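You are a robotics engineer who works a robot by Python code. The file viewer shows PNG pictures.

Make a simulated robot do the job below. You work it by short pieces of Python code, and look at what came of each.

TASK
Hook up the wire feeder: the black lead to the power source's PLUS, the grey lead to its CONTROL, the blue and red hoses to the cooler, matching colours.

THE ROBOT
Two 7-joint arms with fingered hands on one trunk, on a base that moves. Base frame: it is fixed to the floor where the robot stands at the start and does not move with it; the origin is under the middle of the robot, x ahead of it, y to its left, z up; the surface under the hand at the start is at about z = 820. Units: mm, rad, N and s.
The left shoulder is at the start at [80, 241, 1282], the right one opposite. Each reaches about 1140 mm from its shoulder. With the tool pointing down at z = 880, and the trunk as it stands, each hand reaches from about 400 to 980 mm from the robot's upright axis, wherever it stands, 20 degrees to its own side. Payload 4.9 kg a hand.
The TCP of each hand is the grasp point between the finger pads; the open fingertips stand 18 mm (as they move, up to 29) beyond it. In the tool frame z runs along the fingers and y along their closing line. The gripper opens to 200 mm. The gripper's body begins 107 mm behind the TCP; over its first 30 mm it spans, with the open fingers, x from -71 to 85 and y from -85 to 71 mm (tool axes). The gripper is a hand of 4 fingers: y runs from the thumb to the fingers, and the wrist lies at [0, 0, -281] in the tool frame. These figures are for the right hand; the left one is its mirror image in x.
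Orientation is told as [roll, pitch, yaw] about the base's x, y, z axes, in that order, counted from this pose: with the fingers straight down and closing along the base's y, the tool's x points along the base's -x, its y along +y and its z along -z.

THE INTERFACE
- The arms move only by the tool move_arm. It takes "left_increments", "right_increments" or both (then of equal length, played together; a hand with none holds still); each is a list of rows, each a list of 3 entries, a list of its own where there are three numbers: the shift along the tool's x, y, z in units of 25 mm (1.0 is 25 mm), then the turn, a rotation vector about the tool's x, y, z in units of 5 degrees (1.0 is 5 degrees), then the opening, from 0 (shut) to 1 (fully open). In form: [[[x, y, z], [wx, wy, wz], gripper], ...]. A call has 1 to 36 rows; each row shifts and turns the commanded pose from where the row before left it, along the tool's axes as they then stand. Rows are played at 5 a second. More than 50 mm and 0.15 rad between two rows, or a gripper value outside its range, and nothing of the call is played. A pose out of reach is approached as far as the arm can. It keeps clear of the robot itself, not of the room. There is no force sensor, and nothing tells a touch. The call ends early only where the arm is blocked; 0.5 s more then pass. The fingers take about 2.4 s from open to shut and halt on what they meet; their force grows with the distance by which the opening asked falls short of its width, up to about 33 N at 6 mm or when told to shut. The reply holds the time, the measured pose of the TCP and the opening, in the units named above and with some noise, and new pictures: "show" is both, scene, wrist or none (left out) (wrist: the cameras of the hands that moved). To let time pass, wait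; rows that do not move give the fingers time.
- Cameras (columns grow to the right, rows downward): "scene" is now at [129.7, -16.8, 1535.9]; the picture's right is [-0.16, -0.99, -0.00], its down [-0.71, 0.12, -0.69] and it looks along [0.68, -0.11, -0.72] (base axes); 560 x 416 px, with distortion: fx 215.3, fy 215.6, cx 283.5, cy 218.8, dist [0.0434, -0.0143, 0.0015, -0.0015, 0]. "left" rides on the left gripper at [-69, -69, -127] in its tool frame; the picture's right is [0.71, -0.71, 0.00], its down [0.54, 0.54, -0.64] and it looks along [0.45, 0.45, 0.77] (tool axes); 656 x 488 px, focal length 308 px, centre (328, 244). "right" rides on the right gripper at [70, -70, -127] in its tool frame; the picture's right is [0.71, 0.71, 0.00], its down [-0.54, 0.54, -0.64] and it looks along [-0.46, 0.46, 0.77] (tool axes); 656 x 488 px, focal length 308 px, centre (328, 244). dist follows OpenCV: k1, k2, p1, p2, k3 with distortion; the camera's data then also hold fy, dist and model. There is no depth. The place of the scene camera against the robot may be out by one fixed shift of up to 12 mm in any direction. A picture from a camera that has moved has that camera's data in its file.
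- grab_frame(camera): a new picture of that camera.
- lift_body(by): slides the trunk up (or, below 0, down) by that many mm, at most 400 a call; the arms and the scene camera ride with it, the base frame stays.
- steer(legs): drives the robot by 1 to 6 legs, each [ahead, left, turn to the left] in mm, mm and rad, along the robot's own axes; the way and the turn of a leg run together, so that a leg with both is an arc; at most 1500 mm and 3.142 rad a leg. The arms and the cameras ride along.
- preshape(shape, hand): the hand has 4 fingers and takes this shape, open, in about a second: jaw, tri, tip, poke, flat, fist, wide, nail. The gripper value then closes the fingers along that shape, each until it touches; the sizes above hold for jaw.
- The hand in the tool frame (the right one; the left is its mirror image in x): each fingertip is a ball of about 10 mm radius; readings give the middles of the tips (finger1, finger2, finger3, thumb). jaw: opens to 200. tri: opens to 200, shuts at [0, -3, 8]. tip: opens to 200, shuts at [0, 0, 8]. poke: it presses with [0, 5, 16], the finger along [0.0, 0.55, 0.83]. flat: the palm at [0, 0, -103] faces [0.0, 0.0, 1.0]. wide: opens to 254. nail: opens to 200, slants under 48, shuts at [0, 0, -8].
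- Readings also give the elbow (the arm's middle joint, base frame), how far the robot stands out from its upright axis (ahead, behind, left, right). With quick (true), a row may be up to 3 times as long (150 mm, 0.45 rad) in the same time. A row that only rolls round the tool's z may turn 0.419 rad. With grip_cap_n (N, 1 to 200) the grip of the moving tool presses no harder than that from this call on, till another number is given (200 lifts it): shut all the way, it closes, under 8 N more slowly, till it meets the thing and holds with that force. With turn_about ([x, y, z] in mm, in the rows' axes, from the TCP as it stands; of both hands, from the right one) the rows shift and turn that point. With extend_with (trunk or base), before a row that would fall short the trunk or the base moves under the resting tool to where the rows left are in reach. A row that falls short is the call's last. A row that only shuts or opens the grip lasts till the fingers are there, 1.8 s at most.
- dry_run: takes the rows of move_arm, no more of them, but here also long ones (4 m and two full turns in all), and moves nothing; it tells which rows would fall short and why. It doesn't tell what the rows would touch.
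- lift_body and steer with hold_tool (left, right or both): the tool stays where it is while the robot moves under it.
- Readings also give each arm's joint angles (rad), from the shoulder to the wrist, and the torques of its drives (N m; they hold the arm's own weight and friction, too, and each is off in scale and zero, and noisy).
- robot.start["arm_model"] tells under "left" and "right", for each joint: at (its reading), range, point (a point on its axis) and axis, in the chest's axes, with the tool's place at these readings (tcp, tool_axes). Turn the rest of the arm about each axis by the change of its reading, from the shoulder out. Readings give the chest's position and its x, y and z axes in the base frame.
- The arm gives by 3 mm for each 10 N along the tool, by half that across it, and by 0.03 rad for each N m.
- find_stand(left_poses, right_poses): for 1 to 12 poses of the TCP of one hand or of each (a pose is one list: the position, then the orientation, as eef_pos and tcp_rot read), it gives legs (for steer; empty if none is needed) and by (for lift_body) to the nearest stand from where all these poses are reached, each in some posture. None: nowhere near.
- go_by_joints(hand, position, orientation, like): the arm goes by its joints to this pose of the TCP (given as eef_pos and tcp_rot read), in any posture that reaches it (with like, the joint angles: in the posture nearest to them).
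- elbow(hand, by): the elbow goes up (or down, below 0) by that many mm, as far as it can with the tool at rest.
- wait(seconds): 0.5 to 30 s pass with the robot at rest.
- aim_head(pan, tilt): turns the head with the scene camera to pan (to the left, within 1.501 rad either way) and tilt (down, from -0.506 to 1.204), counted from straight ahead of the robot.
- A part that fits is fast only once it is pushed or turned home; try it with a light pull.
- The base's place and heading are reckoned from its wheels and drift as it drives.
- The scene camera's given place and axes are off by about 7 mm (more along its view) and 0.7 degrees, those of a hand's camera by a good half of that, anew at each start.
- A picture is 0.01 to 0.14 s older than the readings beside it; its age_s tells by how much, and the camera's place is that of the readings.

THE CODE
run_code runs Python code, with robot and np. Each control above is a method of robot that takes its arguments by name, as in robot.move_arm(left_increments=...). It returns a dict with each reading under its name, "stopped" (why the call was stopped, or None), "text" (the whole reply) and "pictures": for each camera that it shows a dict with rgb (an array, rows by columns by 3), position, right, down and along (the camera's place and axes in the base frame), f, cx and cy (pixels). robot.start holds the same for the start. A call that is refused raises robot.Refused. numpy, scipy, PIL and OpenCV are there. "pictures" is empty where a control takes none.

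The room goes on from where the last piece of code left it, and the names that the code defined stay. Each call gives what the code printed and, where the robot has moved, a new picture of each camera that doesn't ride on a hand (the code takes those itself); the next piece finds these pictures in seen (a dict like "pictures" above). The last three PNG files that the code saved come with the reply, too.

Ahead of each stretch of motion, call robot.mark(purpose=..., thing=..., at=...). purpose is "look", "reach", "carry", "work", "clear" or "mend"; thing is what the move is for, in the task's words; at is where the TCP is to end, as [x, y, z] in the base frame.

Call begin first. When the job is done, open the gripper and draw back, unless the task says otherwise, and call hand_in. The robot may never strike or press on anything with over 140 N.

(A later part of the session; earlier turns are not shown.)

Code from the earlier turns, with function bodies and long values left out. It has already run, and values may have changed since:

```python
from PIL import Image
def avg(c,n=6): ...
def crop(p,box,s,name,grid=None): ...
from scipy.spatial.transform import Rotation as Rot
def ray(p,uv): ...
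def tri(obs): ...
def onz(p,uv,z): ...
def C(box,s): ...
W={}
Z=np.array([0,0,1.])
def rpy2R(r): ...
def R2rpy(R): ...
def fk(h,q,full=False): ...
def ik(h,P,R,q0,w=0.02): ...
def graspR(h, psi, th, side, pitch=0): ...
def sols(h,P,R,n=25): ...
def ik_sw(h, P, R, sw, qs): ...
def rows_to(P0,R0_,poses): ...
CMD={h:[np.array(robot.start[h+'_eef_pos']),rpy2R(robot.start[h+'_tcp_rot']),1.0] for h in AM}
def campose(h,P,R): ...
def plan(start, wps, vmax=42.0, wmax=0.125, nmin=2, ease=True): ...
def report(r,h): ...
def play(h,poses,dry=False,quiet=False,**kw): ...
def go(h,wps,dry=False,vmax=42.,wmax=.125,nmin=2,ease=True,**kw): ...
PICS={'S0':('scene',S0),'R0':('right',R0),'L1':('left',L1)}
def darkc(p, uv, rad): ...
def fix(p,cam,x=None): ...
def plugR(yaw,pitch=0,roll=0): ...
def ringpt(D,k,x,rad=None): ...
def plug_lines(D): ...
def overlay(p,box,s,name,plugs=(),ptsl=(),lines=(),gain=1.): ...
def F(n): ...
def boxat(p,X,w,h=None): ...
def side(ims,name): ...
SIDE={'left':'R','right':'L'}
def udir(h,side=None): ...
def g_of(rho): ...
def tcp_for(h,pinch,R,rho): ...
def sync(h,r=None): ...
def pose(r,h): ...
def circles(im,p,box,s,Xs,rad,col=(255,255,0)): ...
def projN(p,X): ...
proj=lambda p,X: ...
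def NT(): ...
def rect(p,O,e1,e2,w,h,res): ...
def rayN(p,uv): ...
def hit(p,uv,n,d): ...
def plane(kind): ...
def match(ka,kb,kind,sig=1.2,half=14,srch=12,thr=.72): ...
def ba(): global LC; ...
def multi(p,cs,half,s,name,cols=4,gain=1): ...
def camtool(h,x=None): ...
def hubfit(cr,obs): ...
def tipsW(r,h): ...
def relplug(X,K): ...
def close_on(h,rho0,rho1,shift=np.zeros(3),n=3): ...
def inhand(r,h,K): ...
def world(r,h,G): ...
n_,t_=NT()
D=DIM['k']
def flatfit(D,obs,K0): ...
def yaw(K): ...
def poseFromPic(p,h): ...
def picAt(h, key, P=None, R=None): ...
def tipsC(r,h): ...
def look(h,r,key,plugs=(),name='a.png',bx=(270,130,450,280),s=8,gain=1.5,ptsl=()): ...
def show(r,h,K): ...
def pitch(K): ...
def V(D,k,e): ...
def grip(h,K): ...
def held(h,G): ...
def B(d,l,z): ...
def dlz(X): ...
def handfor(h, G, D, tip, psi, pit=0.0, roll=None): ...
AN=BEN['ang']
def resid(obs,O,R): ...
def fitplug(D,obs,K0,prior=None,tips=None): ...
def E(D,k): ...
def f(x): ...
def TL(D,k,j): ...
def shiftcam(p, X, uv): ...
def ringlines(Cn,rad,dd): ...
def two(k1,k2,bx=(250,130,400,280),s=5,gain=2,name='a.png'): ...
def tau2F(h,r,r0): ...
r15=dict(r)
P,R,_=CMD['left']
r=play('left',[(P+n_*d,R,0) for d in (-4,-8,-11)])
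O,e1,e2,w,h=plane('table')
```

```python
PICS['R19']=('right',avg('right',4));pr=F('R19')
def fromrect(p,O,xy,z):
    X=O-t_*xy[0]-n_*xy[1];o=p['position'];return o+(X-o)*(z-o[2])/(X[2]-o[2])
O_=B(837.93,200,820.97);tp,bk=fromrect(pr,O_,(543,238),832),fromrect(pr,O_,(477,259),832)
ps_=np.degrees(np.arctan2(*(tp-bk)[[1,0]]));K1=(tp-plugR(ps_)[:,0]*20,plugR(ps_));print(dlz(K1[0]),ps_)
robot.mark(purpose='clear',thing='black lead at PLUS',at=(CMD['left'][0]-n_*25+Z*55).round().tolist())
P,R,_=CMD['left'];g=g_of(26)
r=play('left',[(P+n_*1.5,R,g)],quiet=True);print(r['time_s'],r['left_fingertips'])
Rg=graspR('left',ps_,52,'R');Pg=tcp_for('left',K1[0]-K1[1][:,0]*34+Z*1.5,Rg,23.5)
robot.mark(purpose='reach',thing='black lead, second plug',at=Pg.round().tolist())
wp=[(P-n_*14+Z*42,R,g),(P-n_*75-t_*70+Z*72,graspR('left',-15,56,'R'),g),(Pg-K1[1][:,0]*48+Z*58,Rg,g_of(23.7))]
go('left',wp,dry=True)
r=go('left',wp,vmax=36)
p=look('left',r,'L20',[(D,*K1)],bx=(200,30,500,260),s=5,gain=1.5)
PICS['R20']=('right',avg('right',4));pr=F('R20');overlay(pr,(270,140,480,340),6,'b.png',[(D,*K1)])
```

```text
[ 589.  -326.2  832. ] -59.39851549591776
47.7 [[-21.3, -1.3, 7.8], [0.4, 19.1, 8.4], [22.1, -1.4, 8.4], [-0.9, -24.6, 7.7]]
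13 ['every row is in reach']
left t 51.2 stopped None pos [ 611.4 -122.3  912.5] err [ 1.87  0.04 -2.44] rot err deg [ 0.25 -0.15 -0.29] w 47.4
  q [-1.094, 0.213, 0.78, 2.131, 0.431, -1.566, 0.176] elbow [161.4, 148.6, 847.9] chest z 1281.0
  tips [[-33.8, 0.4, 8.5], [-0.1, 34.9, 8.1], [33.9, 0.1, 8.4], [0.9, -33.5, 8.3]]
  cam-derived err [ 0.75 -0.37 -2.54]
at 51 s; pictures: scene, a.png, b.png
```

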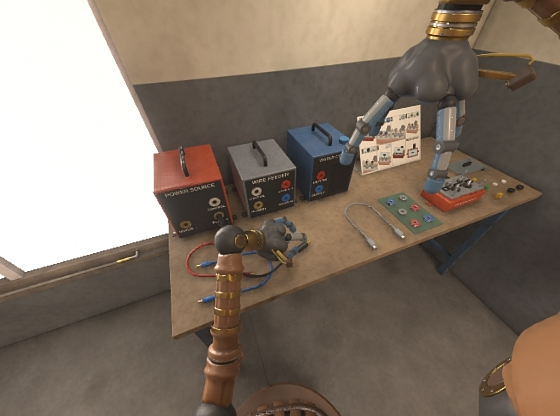

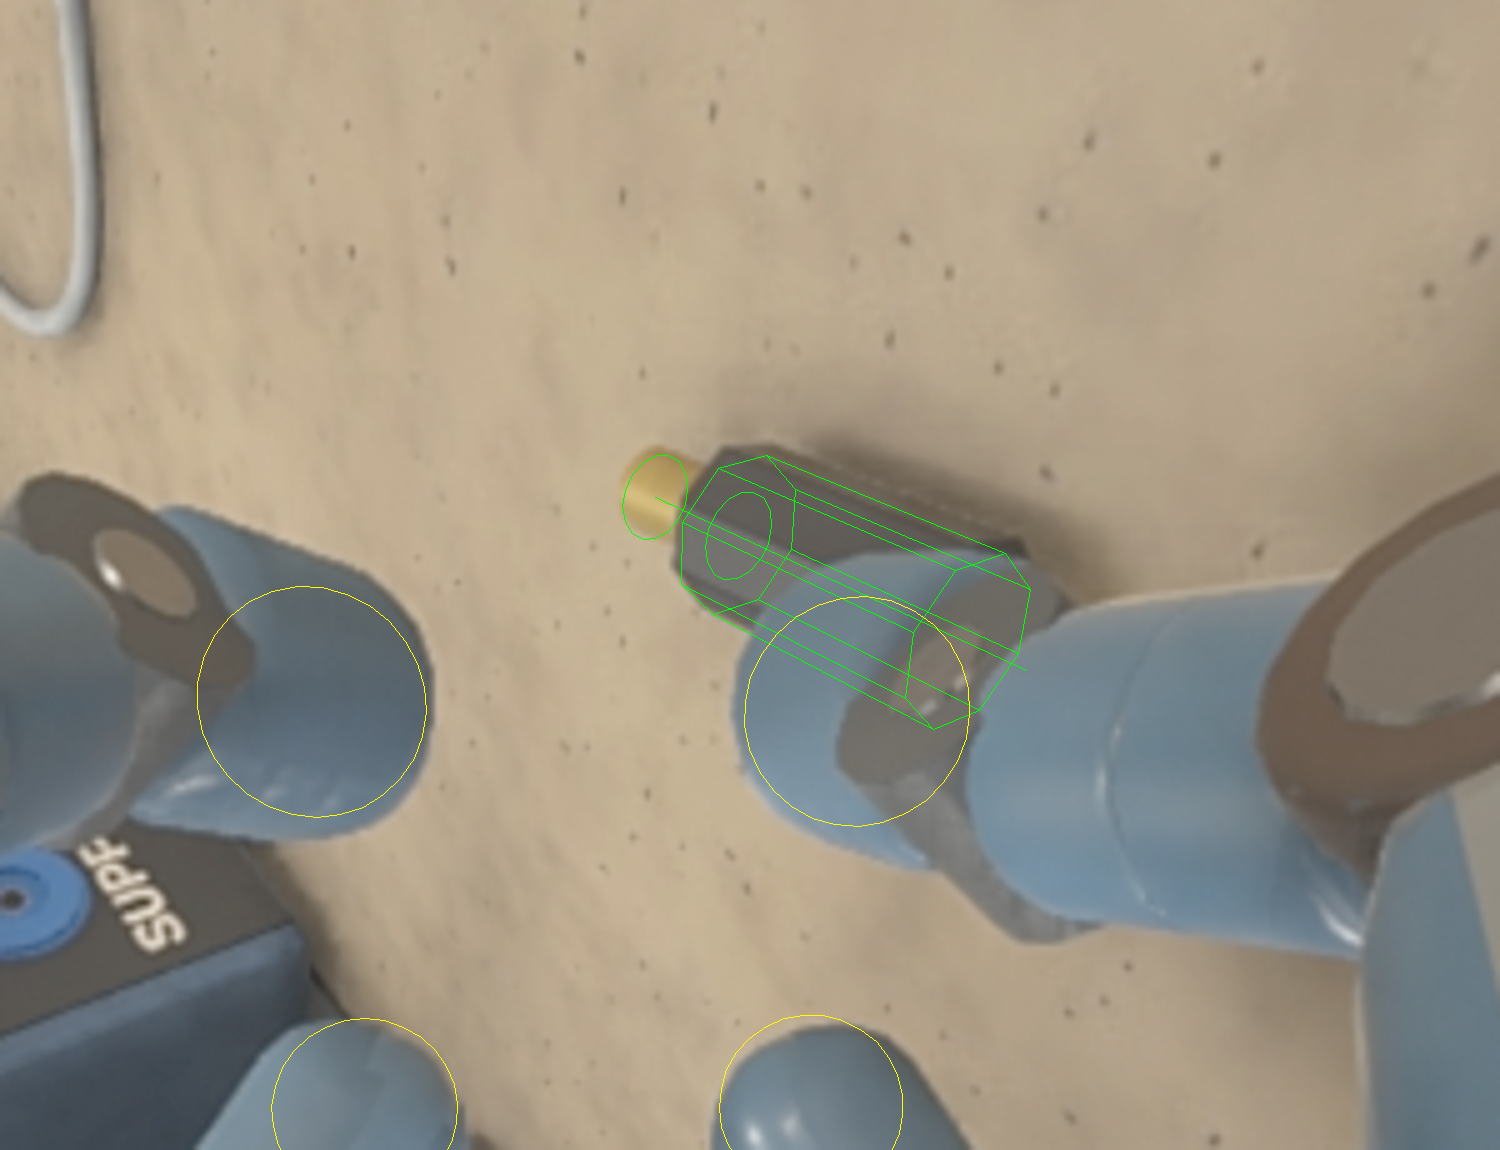

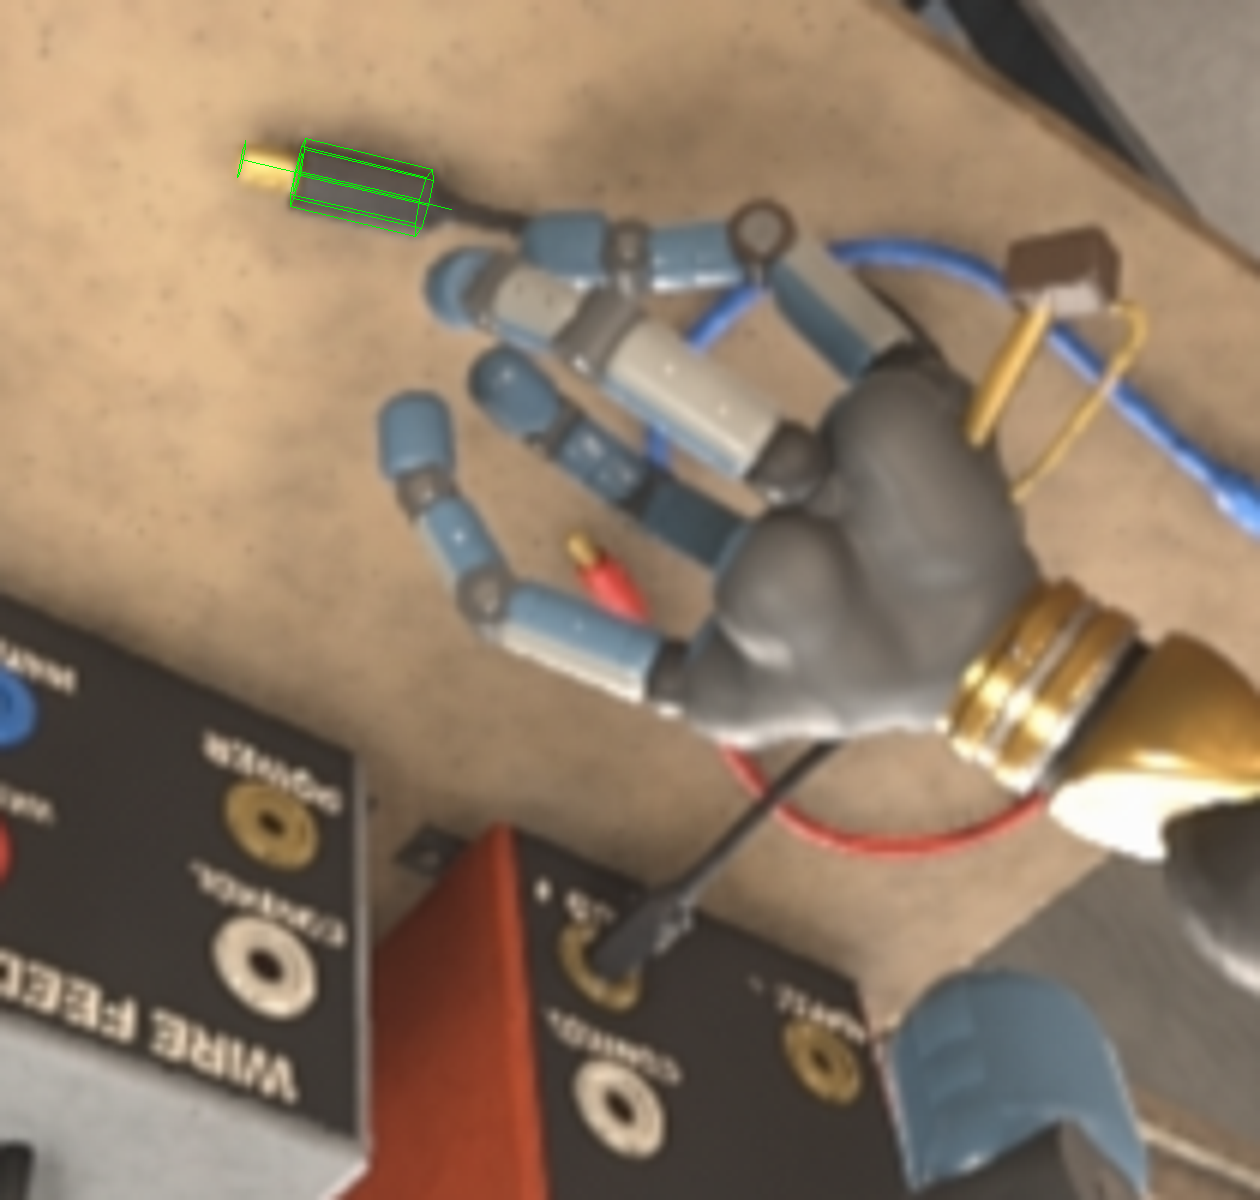

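```python
CMD['left'][0]=CMD['left'][0]+[1.3,-.2,-2.5];p=picAt('left','L20')
overlay(p,(315,105,425,170),13,'a.png',gain=2.2)
bxr=boxat(pr,K1[0]-K1[1][:,0]*15,26,14);print(bxr);overlay(pr,bxr,24,'b.png',gain=1.6)
Kp=(W['p_plus']-n_*2,plugR(AN));bx=boxat(pr,Kp[0]-n_*20,22,20)
side([overlay(pr,bx,16,None,[(D,*Kp)],gain=1.8),overlay(pr,bx,16,None,gain=1.8)],'c.png')
```

```text
(300, 155, 352, 183)
at 51 s; pictures: a.png, b.png, c.png
```

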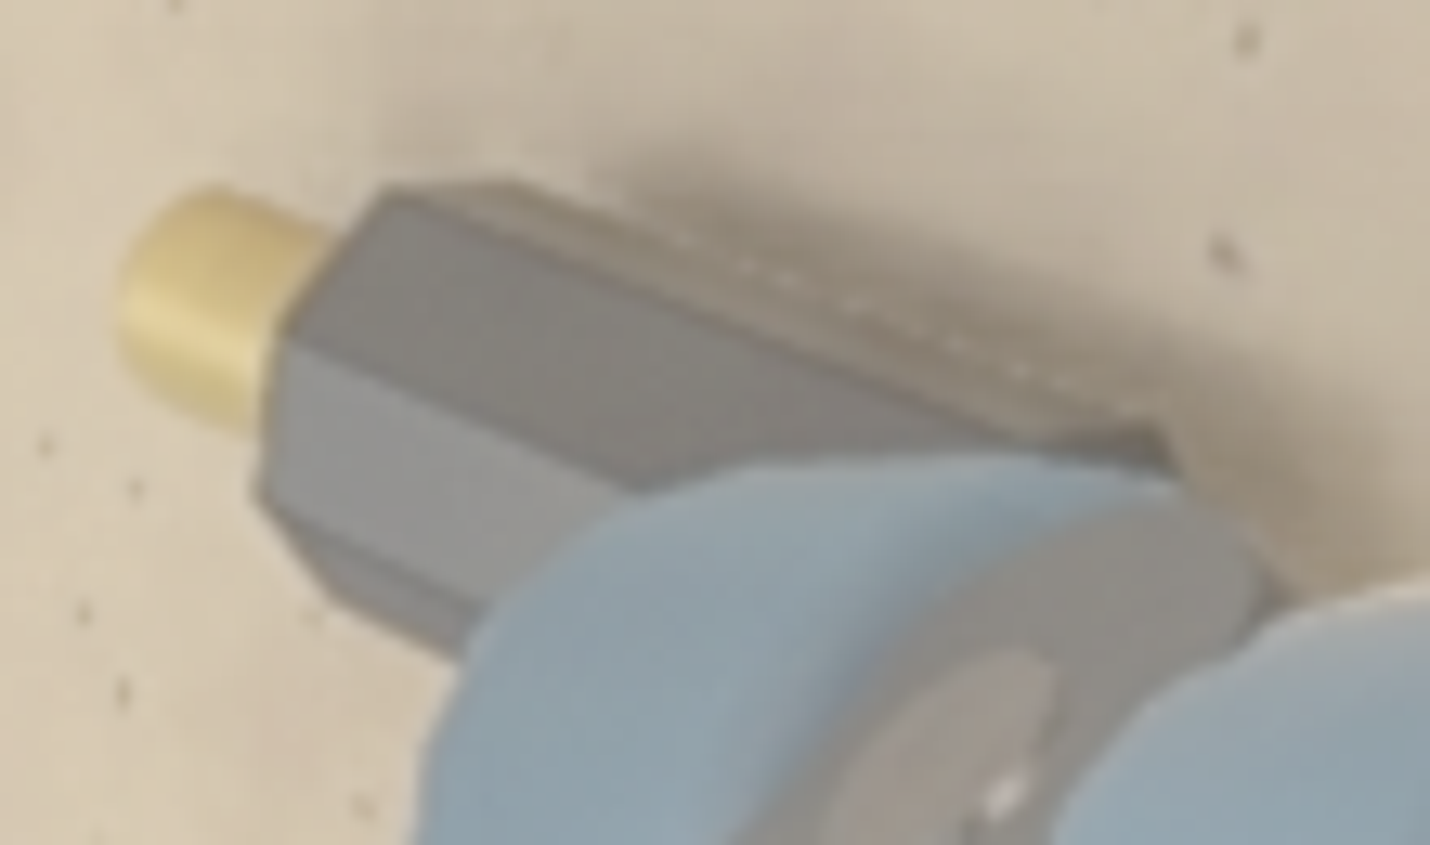

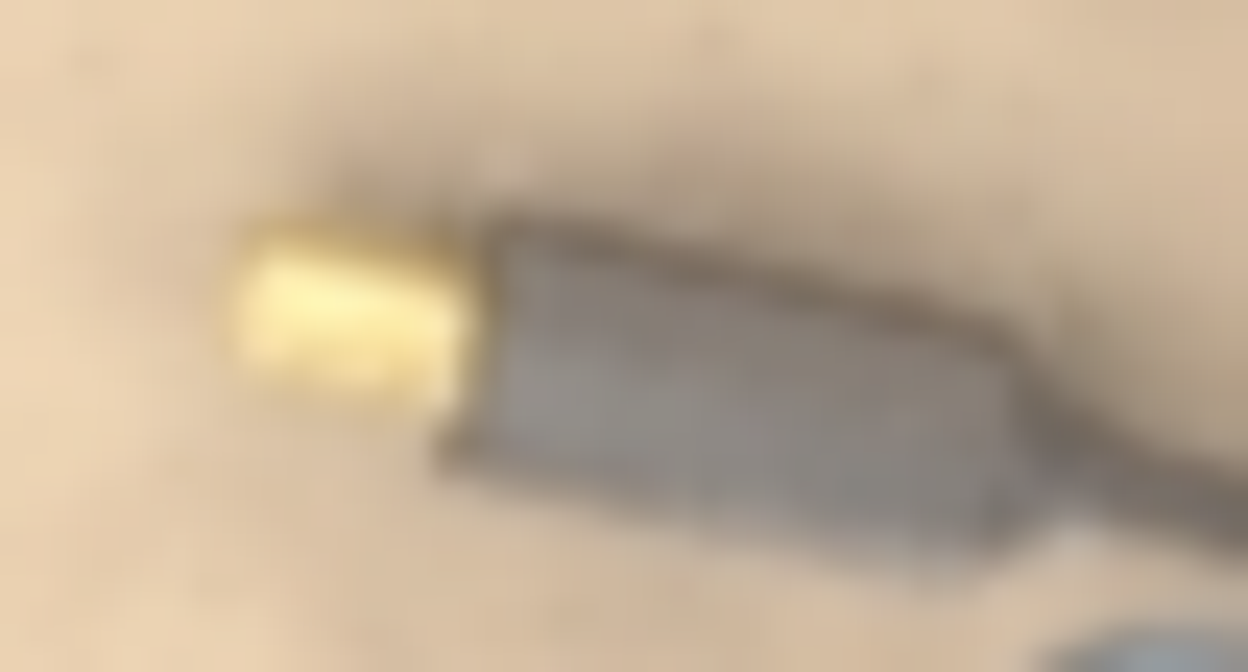

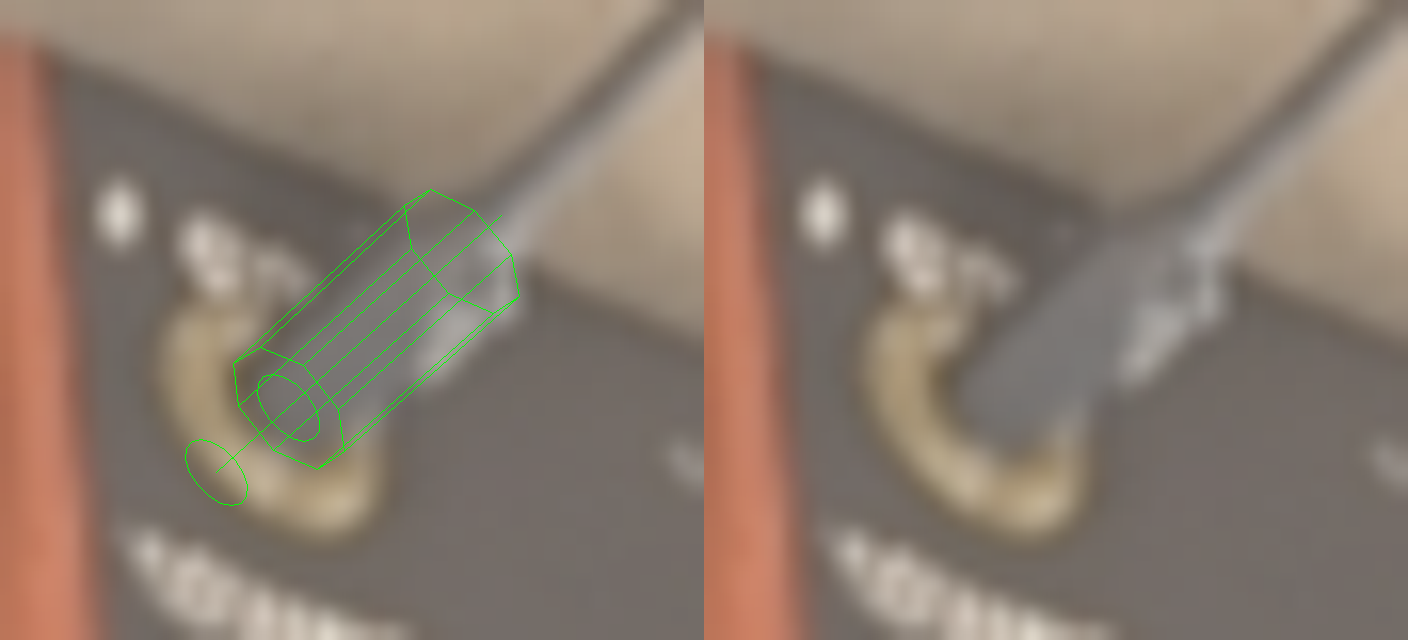

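```python
a=C((315,105),13);b=C(bxr[:2],24)
def roll(K): return Rot.from_matrix(K[1]).as_euler('ZYX',degrees=True)[2]
obs=[(p,ringpt(D,5,0),a(510,178)),(p,ringpt(D,6,0),a(385,188)),(p,ringpt(D,7,0),a(277,330)),(p,ringpt(D,0,0),a(257,490)),(p,ringpt(D,1,0),a(330,600)),(p,E(D,6),a(1010,435)),(p,E(D,7),a(630,490)),(p,TL(D,5,0),a(1155,425),.7),
(pr,np.array([20,0,0]),b(228,292),.5),(pr,np.zeros(3),b(462,338),.5),(pr,np.array([-47,0,0]),b(995,452),.6)]
K1=fitplug(D,obs,K1,prior=[10,10,1.5,20,5,10]);print(dlz(K1[0]),roll(K1),dlz(K1[0]-K1[1][:,0]*46))
overlay(p,(315,105,425,170),12,'a.png',[(D,*K1)],gain=2)
```

```text
fit d [ 0.01 -1.15 -0.9   7.83  0.13  0.98] sd [0.53 0.29 0.47 0.79 0.94 0.44] res [-1.   1.4 -0.6  1.4  0.1 -0.7  0.2  0.8  0.3 -1.  -1.2  1.9 -0.4 -0.   1.8 -2.4  1.  -2.  -0.2 -1.5] yaw,pitch -58.4 -0.1
[ 587.9  -326.55  831.1 ] 7.8300237912981485 [ 573.21 -282.96  831.15]
at 51 s; pictures: a.png
```

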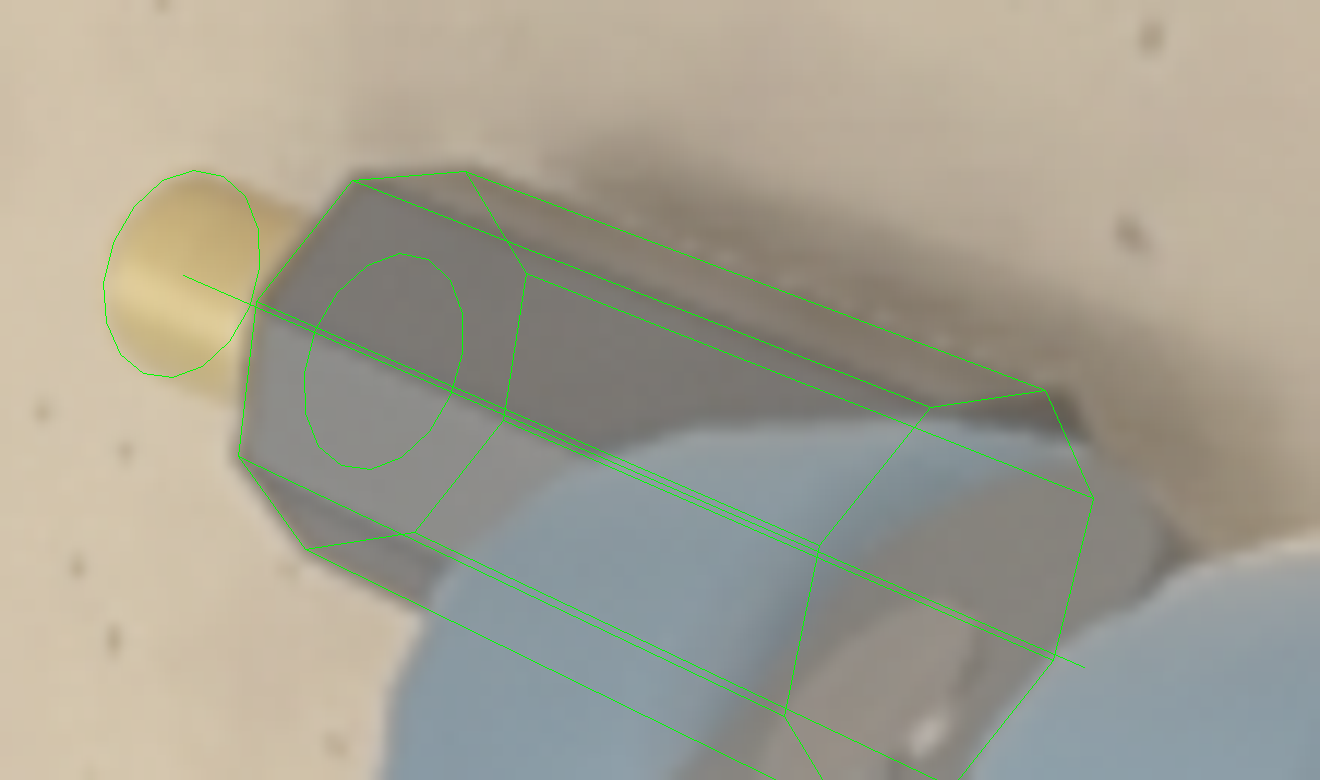

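```python
def descend(h,K,back,th=52,rho=23.5,dz=.8):
    Rg=graspR(h,yaw(K),th,SIDE[h]);a=K[1][:,0];Pg=tcp_for(h,K[0]-a*back+Z*dz,Rg,rho);g=g_of(rho)
    ps=plan(CMD[h],[(Pg-a*5+Z*18,Rg,g),(Pg+Z*2,Rg,g)],vmax=18,wmax=.08)+[(Pg,Rg,g)]
    r=play(h,ps);print(relplug(tipsC(r,h),K));return r
r=descend('left',K1,34)
p=look('left',r,'L21',[(D,*K1)])
```

```text
left t 52.9 stopped None pos [ 631.5 -163.2  859.6] err [-1.11  1.27  4.22] rot err deg [-0.09 -0.3  -0.11] w 46.8
  q [-1.121, 0.202, 0.744, 1.977, 0.396, -1.379, 0.175] elbow [156.6, 145.4, 851.6] chest z 1281.0
  tips [[-33.8, 0.4, 8.5], [-0.2, 33.2, 8.3], [32.9, 0.9, 8.0], [0.9, -33.5, 8.3]]
[[ -4.29 -18.21  40.96]
 [ -4.79  28.26  34.24]
 [-33.46  23.88  -1.78]
 [-34.27 -22.84   3.11]]
  cam-derived err [-2.36  0.6   2.09]
at 53 s; pictures: scene, a.png
```

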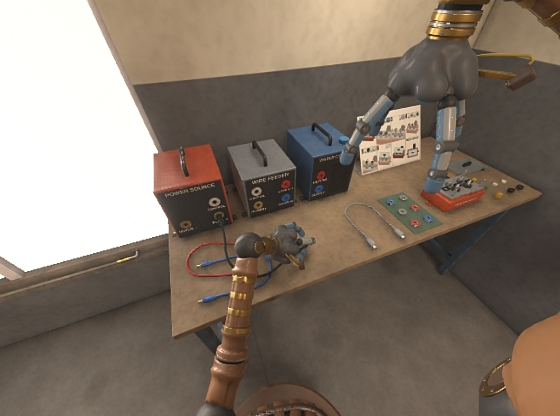

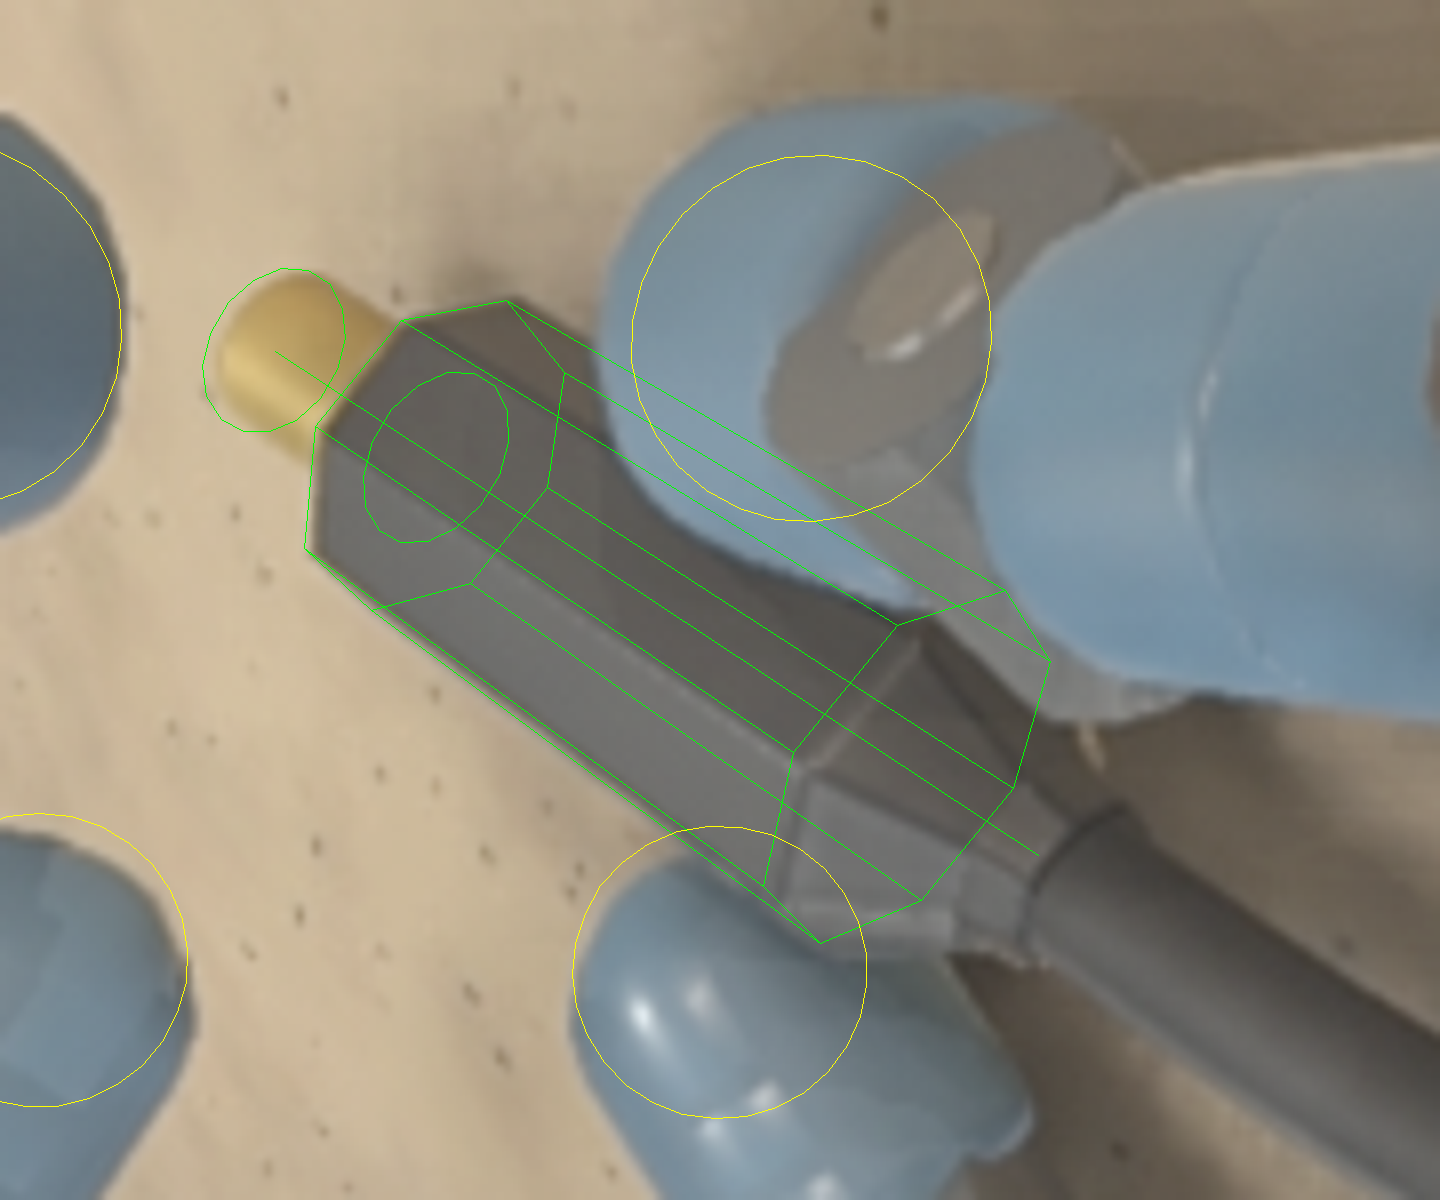

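```python
def pinch(h,K,cap=8,dz=0.,T=2.6):
    P,R,_=CMD[h]
    r=play(h,[(P+Z*dz,R,0.)],quiet=True,grip_cap_n=cap);show(r,h,K)
    r=robot.wait(seconds=T-.6);show(r,h,K);return r
r=pinch('left',K1,8,-.8)
tp=np.array(r['left_fingertips'])
if np.hypot(*tp[0,:2])>9.5 or np.hypot(*tp[1,:2])>11: r=robot.wait(seconds=.5);show(r,'left',K1)
p=look('left',r,'L22',[(D,*K1)],bx=(250,130,450,290),s=7,gain=2)
```

```text
54.0 w 32.2 [[-9.6, -11.1, 32.1], [-10.5, 16.0, 26.2], [-31.7, 20.7, 0.8], [-32.4, -20.9, 5.1]] [[-21.7, 0.0, 8.6], [-0.6, 18.0, 9.2], [28.0, 0.8, 7.6], [-0.4, -29.8, 7.9]] err [-1.   1.3  3.1]
56.0 w 24.1 [[-19.9, -4.8, 22.6], [-20.7, 9.1, 19.7], [-29.6, 18.7, 3.7], [-32.3, -17.7, 6.0]] [[-7.2, -3.9, 5.8], [3.7, 5.2, 5.7], [24.0, 1.5, 7.6], [0.9, -26.9, 7.2]] err [-1.   1.3  2.9]
  cam-derived err [-0.22  0.47  1.62]
at 56 s; pictures: scene, a.png
```

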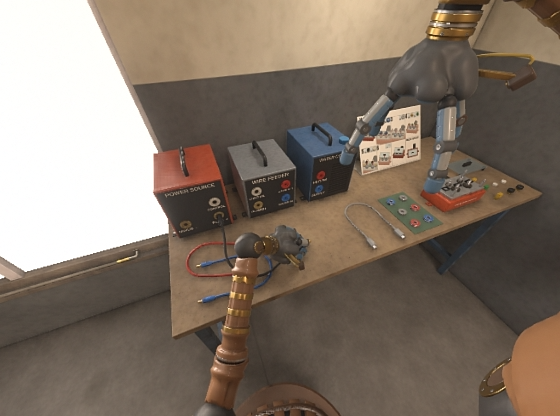

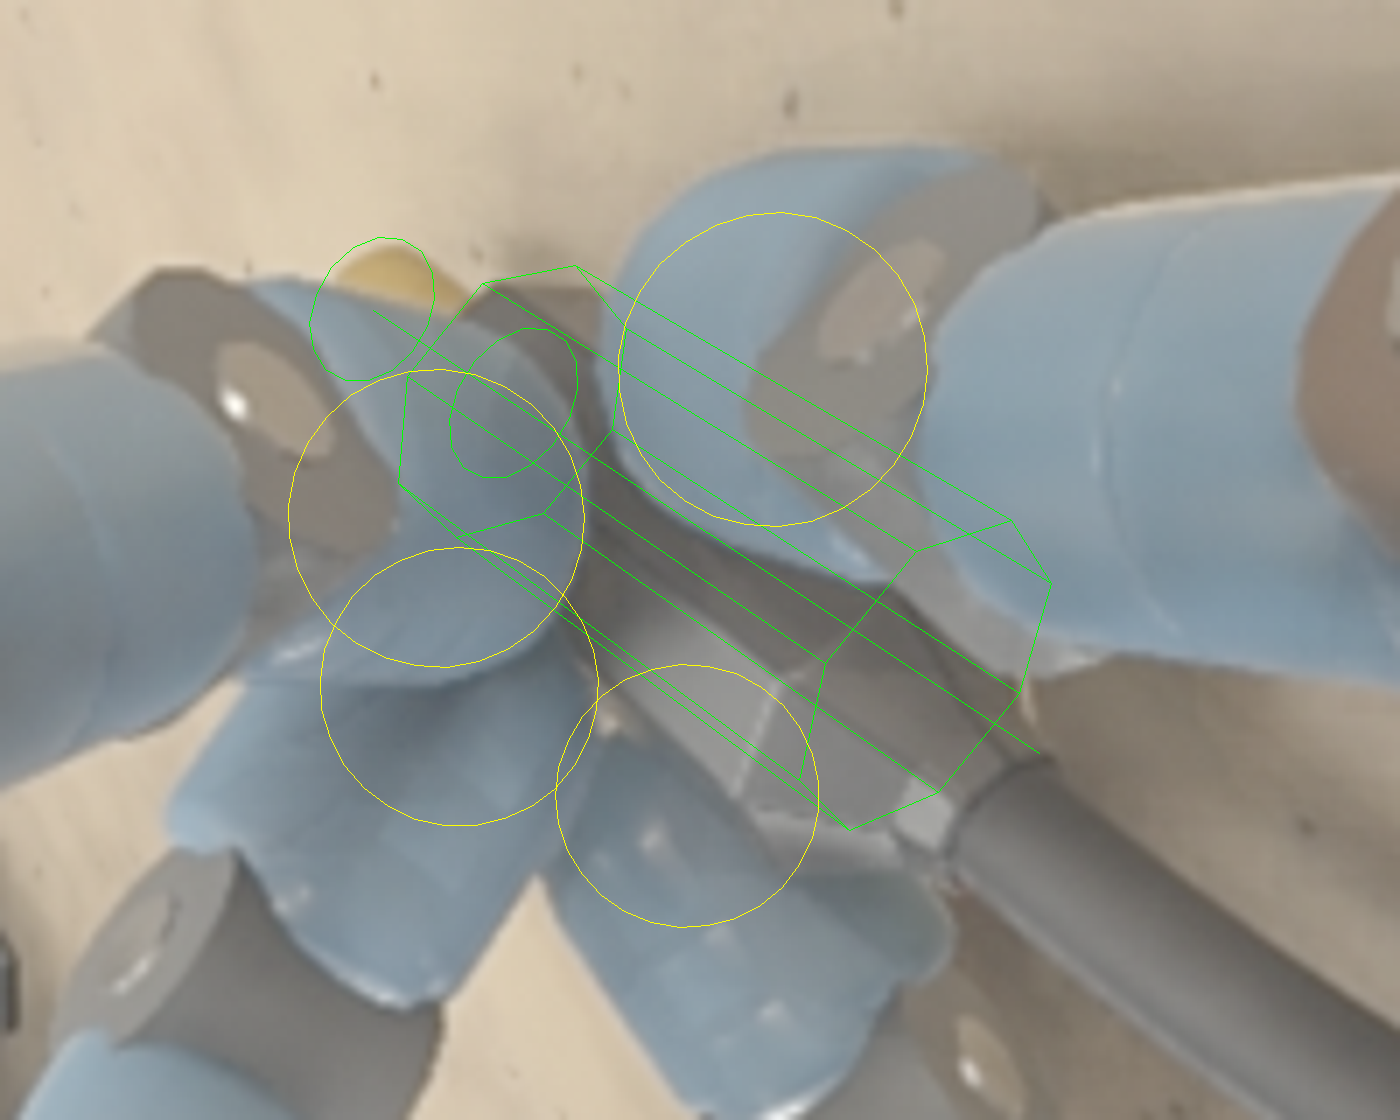

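```python
a=C((250,130),7)
obs=[(p,TL(D,7,0),a(790,688)),(p,TL(D,0,0),a(745,812)),(p,TL(D,7,1),a(908,775)),(p,TL(D,7,2),a(958,815)),(p,TL(D,0,1),a(888,828)),(p,TL(D,0,2),a(940,862)),(p,ringpt(D,6,0),a(490,287)),(p,ringpt(D,5,0),a(597,290),.8),(p,E(D,7),a(680,605)),(p,np.array([20,0,0]),a(388,318),1.)]
Kh=fitplug(D,obs,K1,tips=tipsC(r,'left')[2:]);print(roll(Kh),relplug(tipsC(r,'left'),Kh),Kh[0][2],(Kh[0]-Kh[1][:,0]*46)[2])
overlay(p,(270,150,430,280),8,'a.png',[(D,*Kh)],gain=2)
```

```text
fit d [-0.8   0.55  1.06  7.41  5.06 -1.43] sd [0.42 0.26 0.43 0.93 0.36 0.32] res [-3.4  0.2 -2.1 -0.1  2.5 -0.3  0.8 -1.1  2.2  0.1 -0.6  1.6  0.9 -0.  -1.6 -0.5  0.8 -0.3 -0.4 -1.8] yaw,pitch -58.8 -5.3
15.231086364099239 [[-20.8   -3.15  20.32]
 [-21.67  10.22  15.61]
 [-29.32  17.46  -2.23]
 [-31.43 -18.46   4.53]] 832.2340025897585 836.4819964128017
at 56 s; pictures: a.png
```

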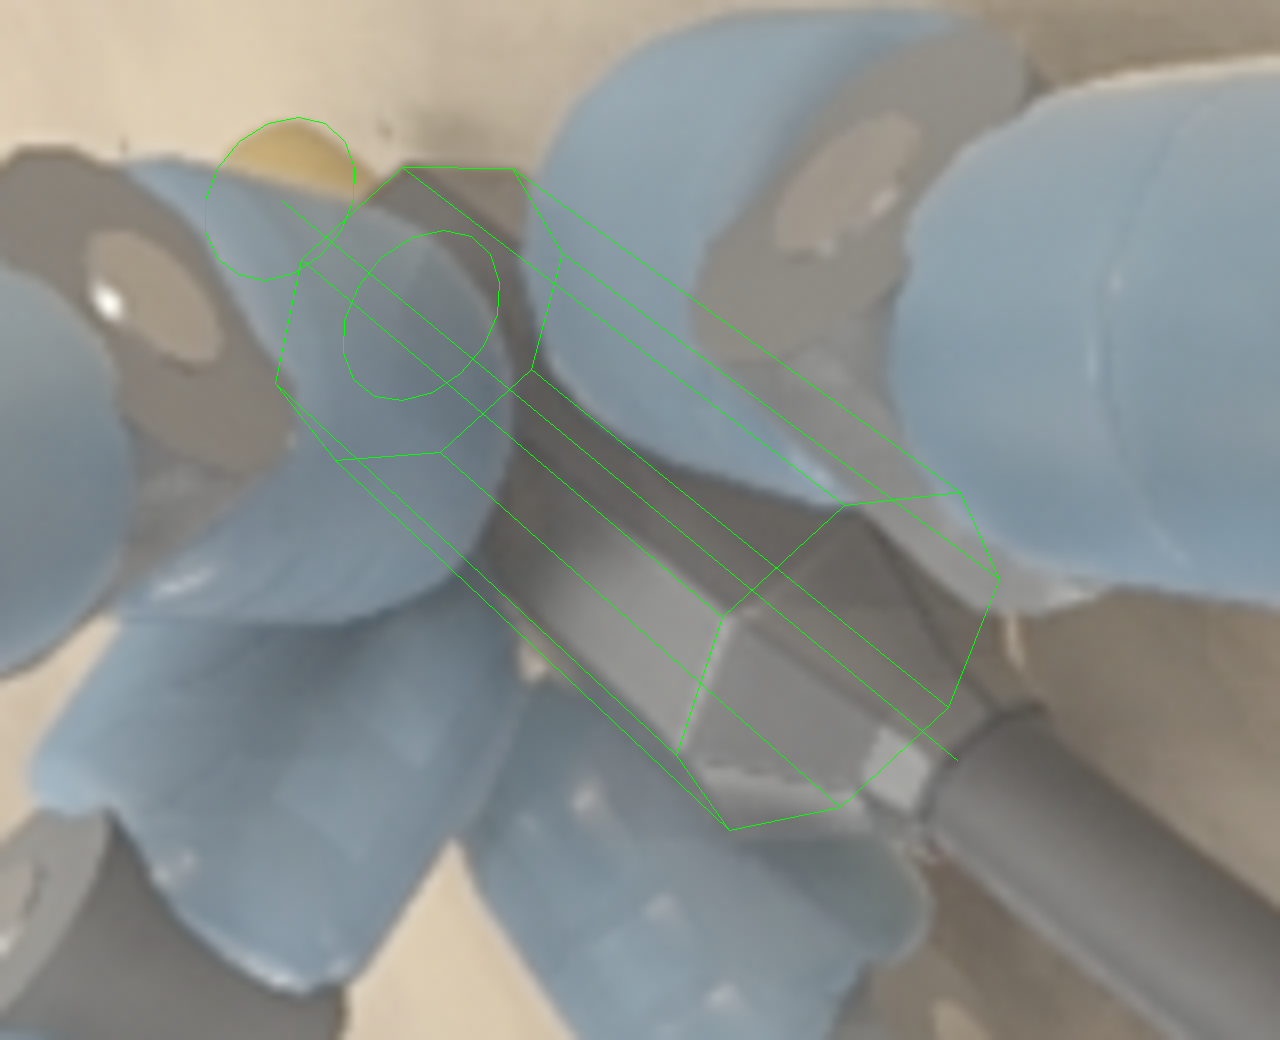

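```python
pv=Kh[0]-Kh[1][:,0]*31;Rn=plugR(yaw(Kh),0,roll(Kh));G=grip('left',(pv+Rn[:,0]*31,Rn))
s=dlz(W['f_pow'])+[-1,.7,-1.2];P,R,_=CMD['left']
Pe,Re=handfor('left',G,D,B(s[0]-27,s[1],s[2]),AN)
robot.mark(purpose='carry',thing='black lead to wire feeder POWER',at=Pe.round().tolist())
wp=[(P+Z*28,R,0),(*handfor('left',G,D,B(700,-275,893),-22),0),(Pe,Re,0)]
ps=[(P+Z*5,R,0)]+plan([P+Z*5,R,0],wp,vmax=24,wmax=.1)
r=play('left',ps)
Kh=held('left',G);p=look('left',r,'L23',[],bx=(240,110,440,290),s=7,gain=2.2)
PICS['R23']=('right',avg('right',4));pr=F('R23');bxr=boxat(pr,Kh[0],22,18);print(bxr)
side([overlay(pr,bxr,18,None,[(D,*Kh)],[W['f_pow']],gain=1.3),overlay(pr,bxr,18,None,gain=1.3)],'b.png');overlay(pr,(270,140,480,340),5,'c.png')
```

```text
left t 59.9 stopped None pos [766.7 -26.5 917.9] err [-0.93  0.91  3.21] rot err deg [-0.11  0.2  -0.25] w 2.2
  q [-1.213, 0.501, 0.815, 1.817, -0.791, -1.295, 1.185] elbow [193.5, 28.2, 902.2] chest z 1281.8
  tips [[-10.0, -0.8, 9.6], [2.3, 9.5, 10.5], [15.4, -1.0, 10.0], [-0.5, -14.8, 8.8]]
  cam-derived err [-0.32  2.49  2.3 ]
(303, 246, 347, 282)
at 60 s; pictures: scene, a.png, b.png, c.png
```

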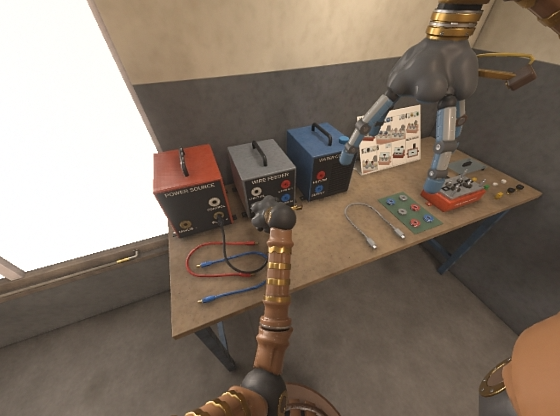

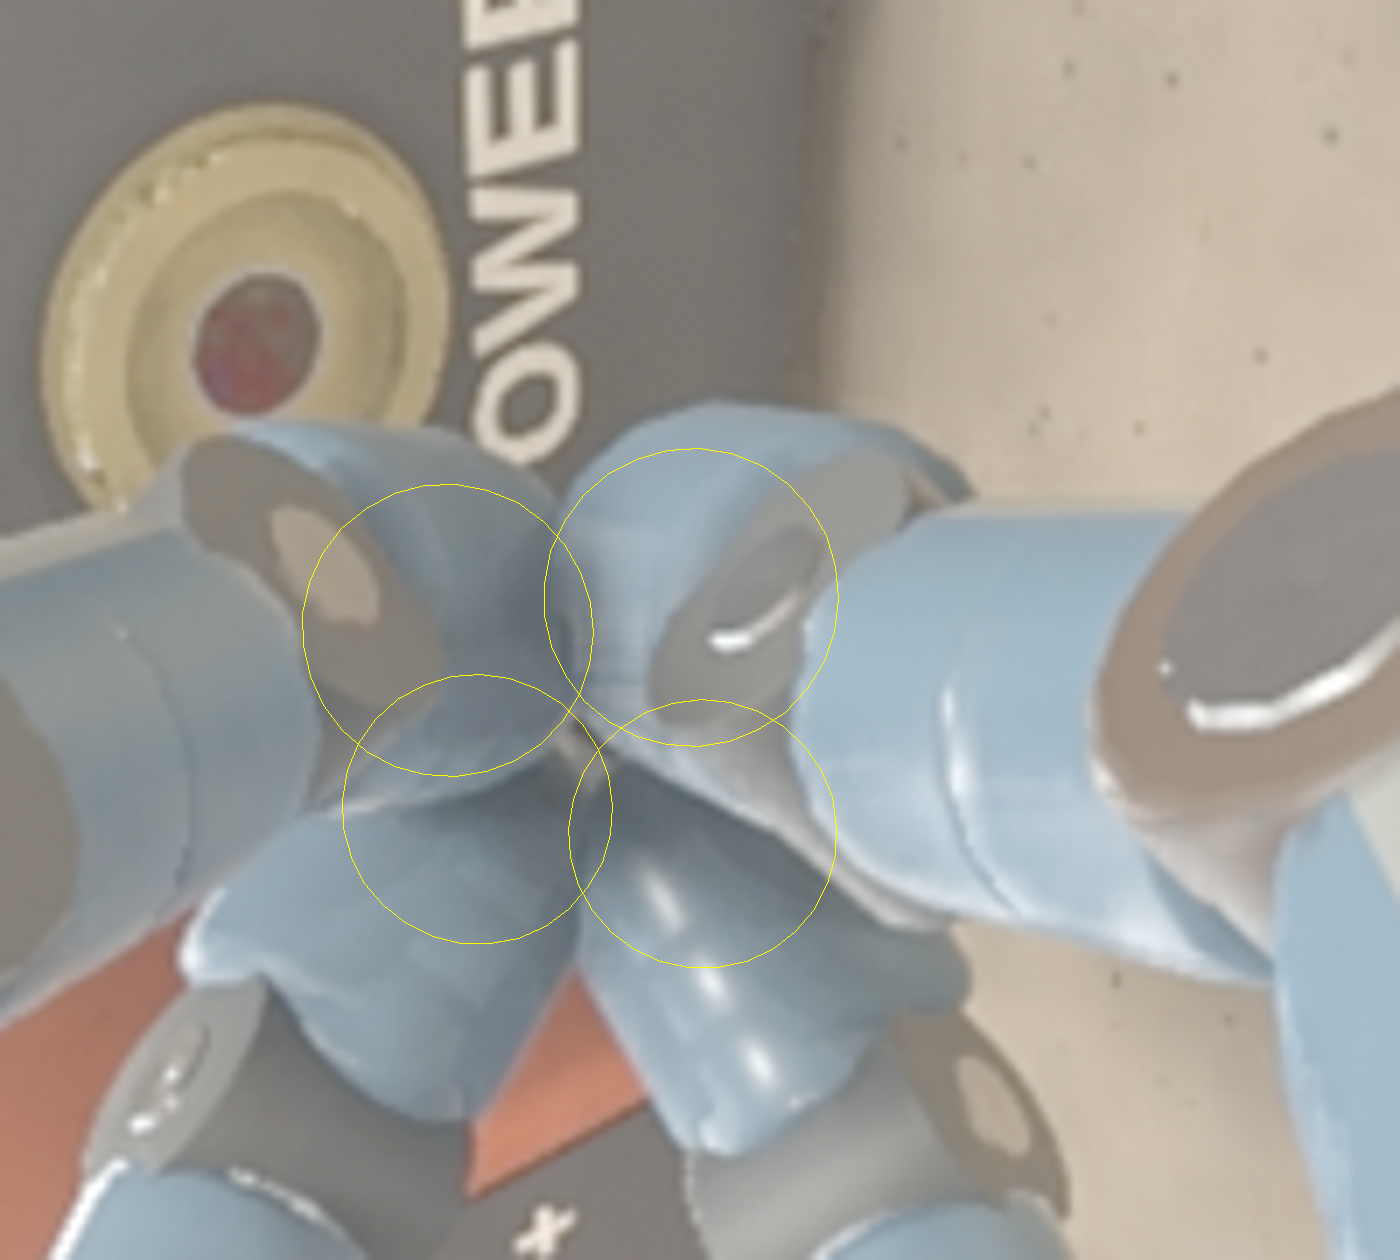

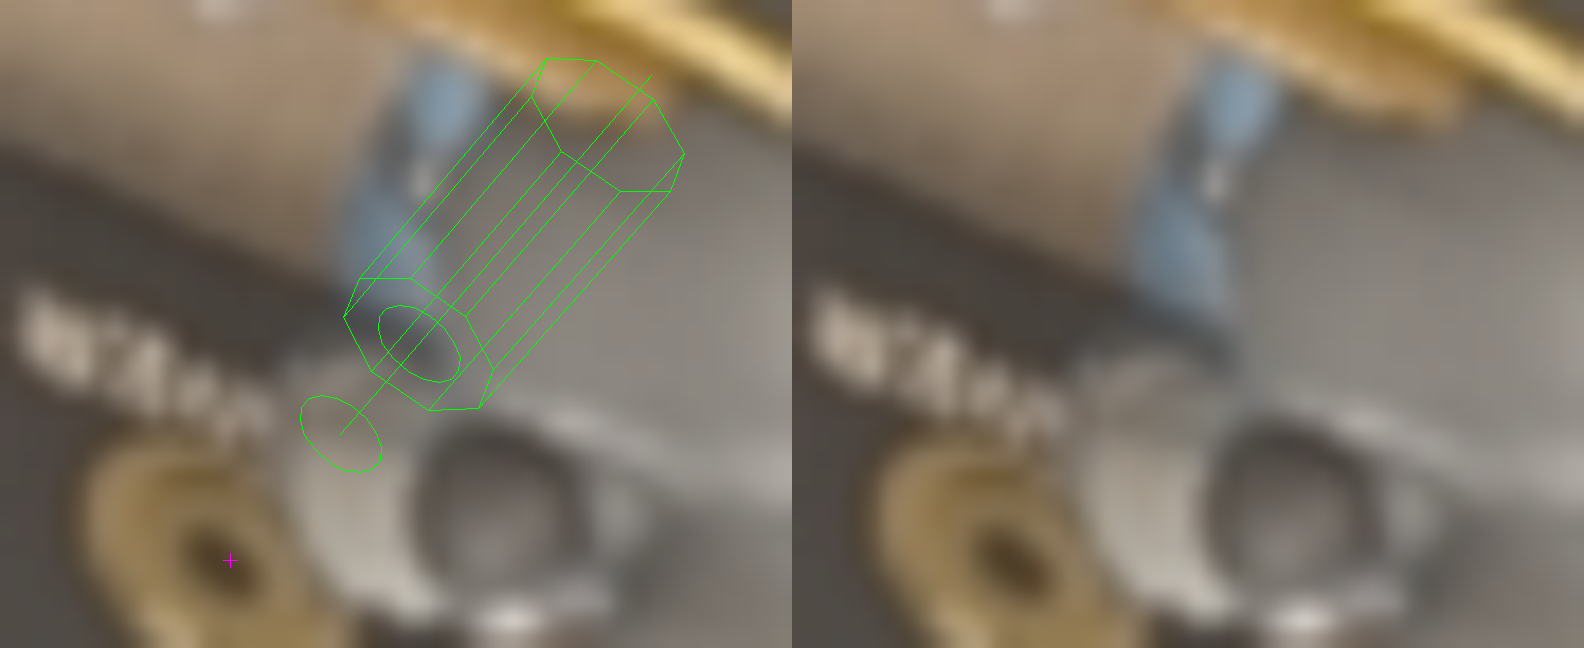

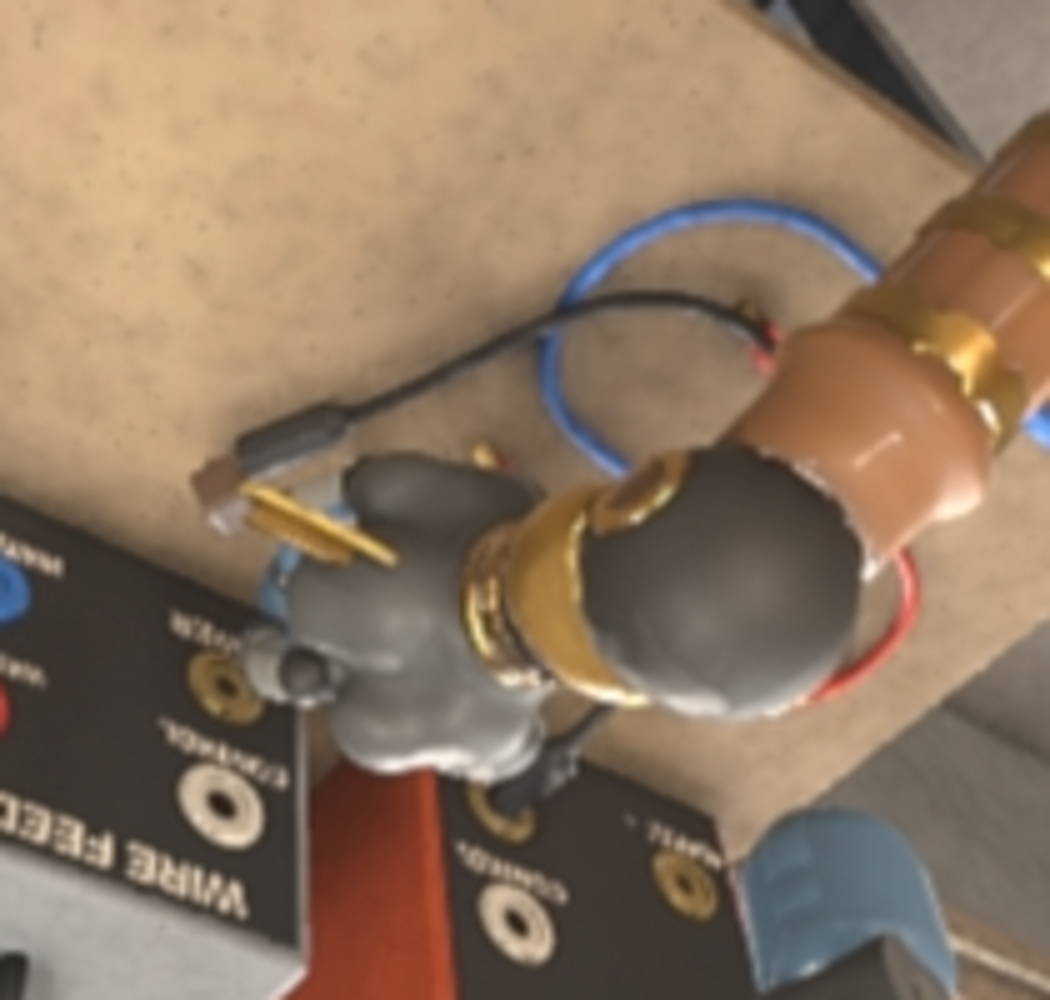

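```python
overlay(p,(0,0,656,488),2,'a.png',gain=1.5)
PICS['S23']=('scene',avg('scene',4));overlay(F('S23'),(170,180,340,310),7,'b.png')
```

```text
at 60 s; pictures: a.png, b.png
```

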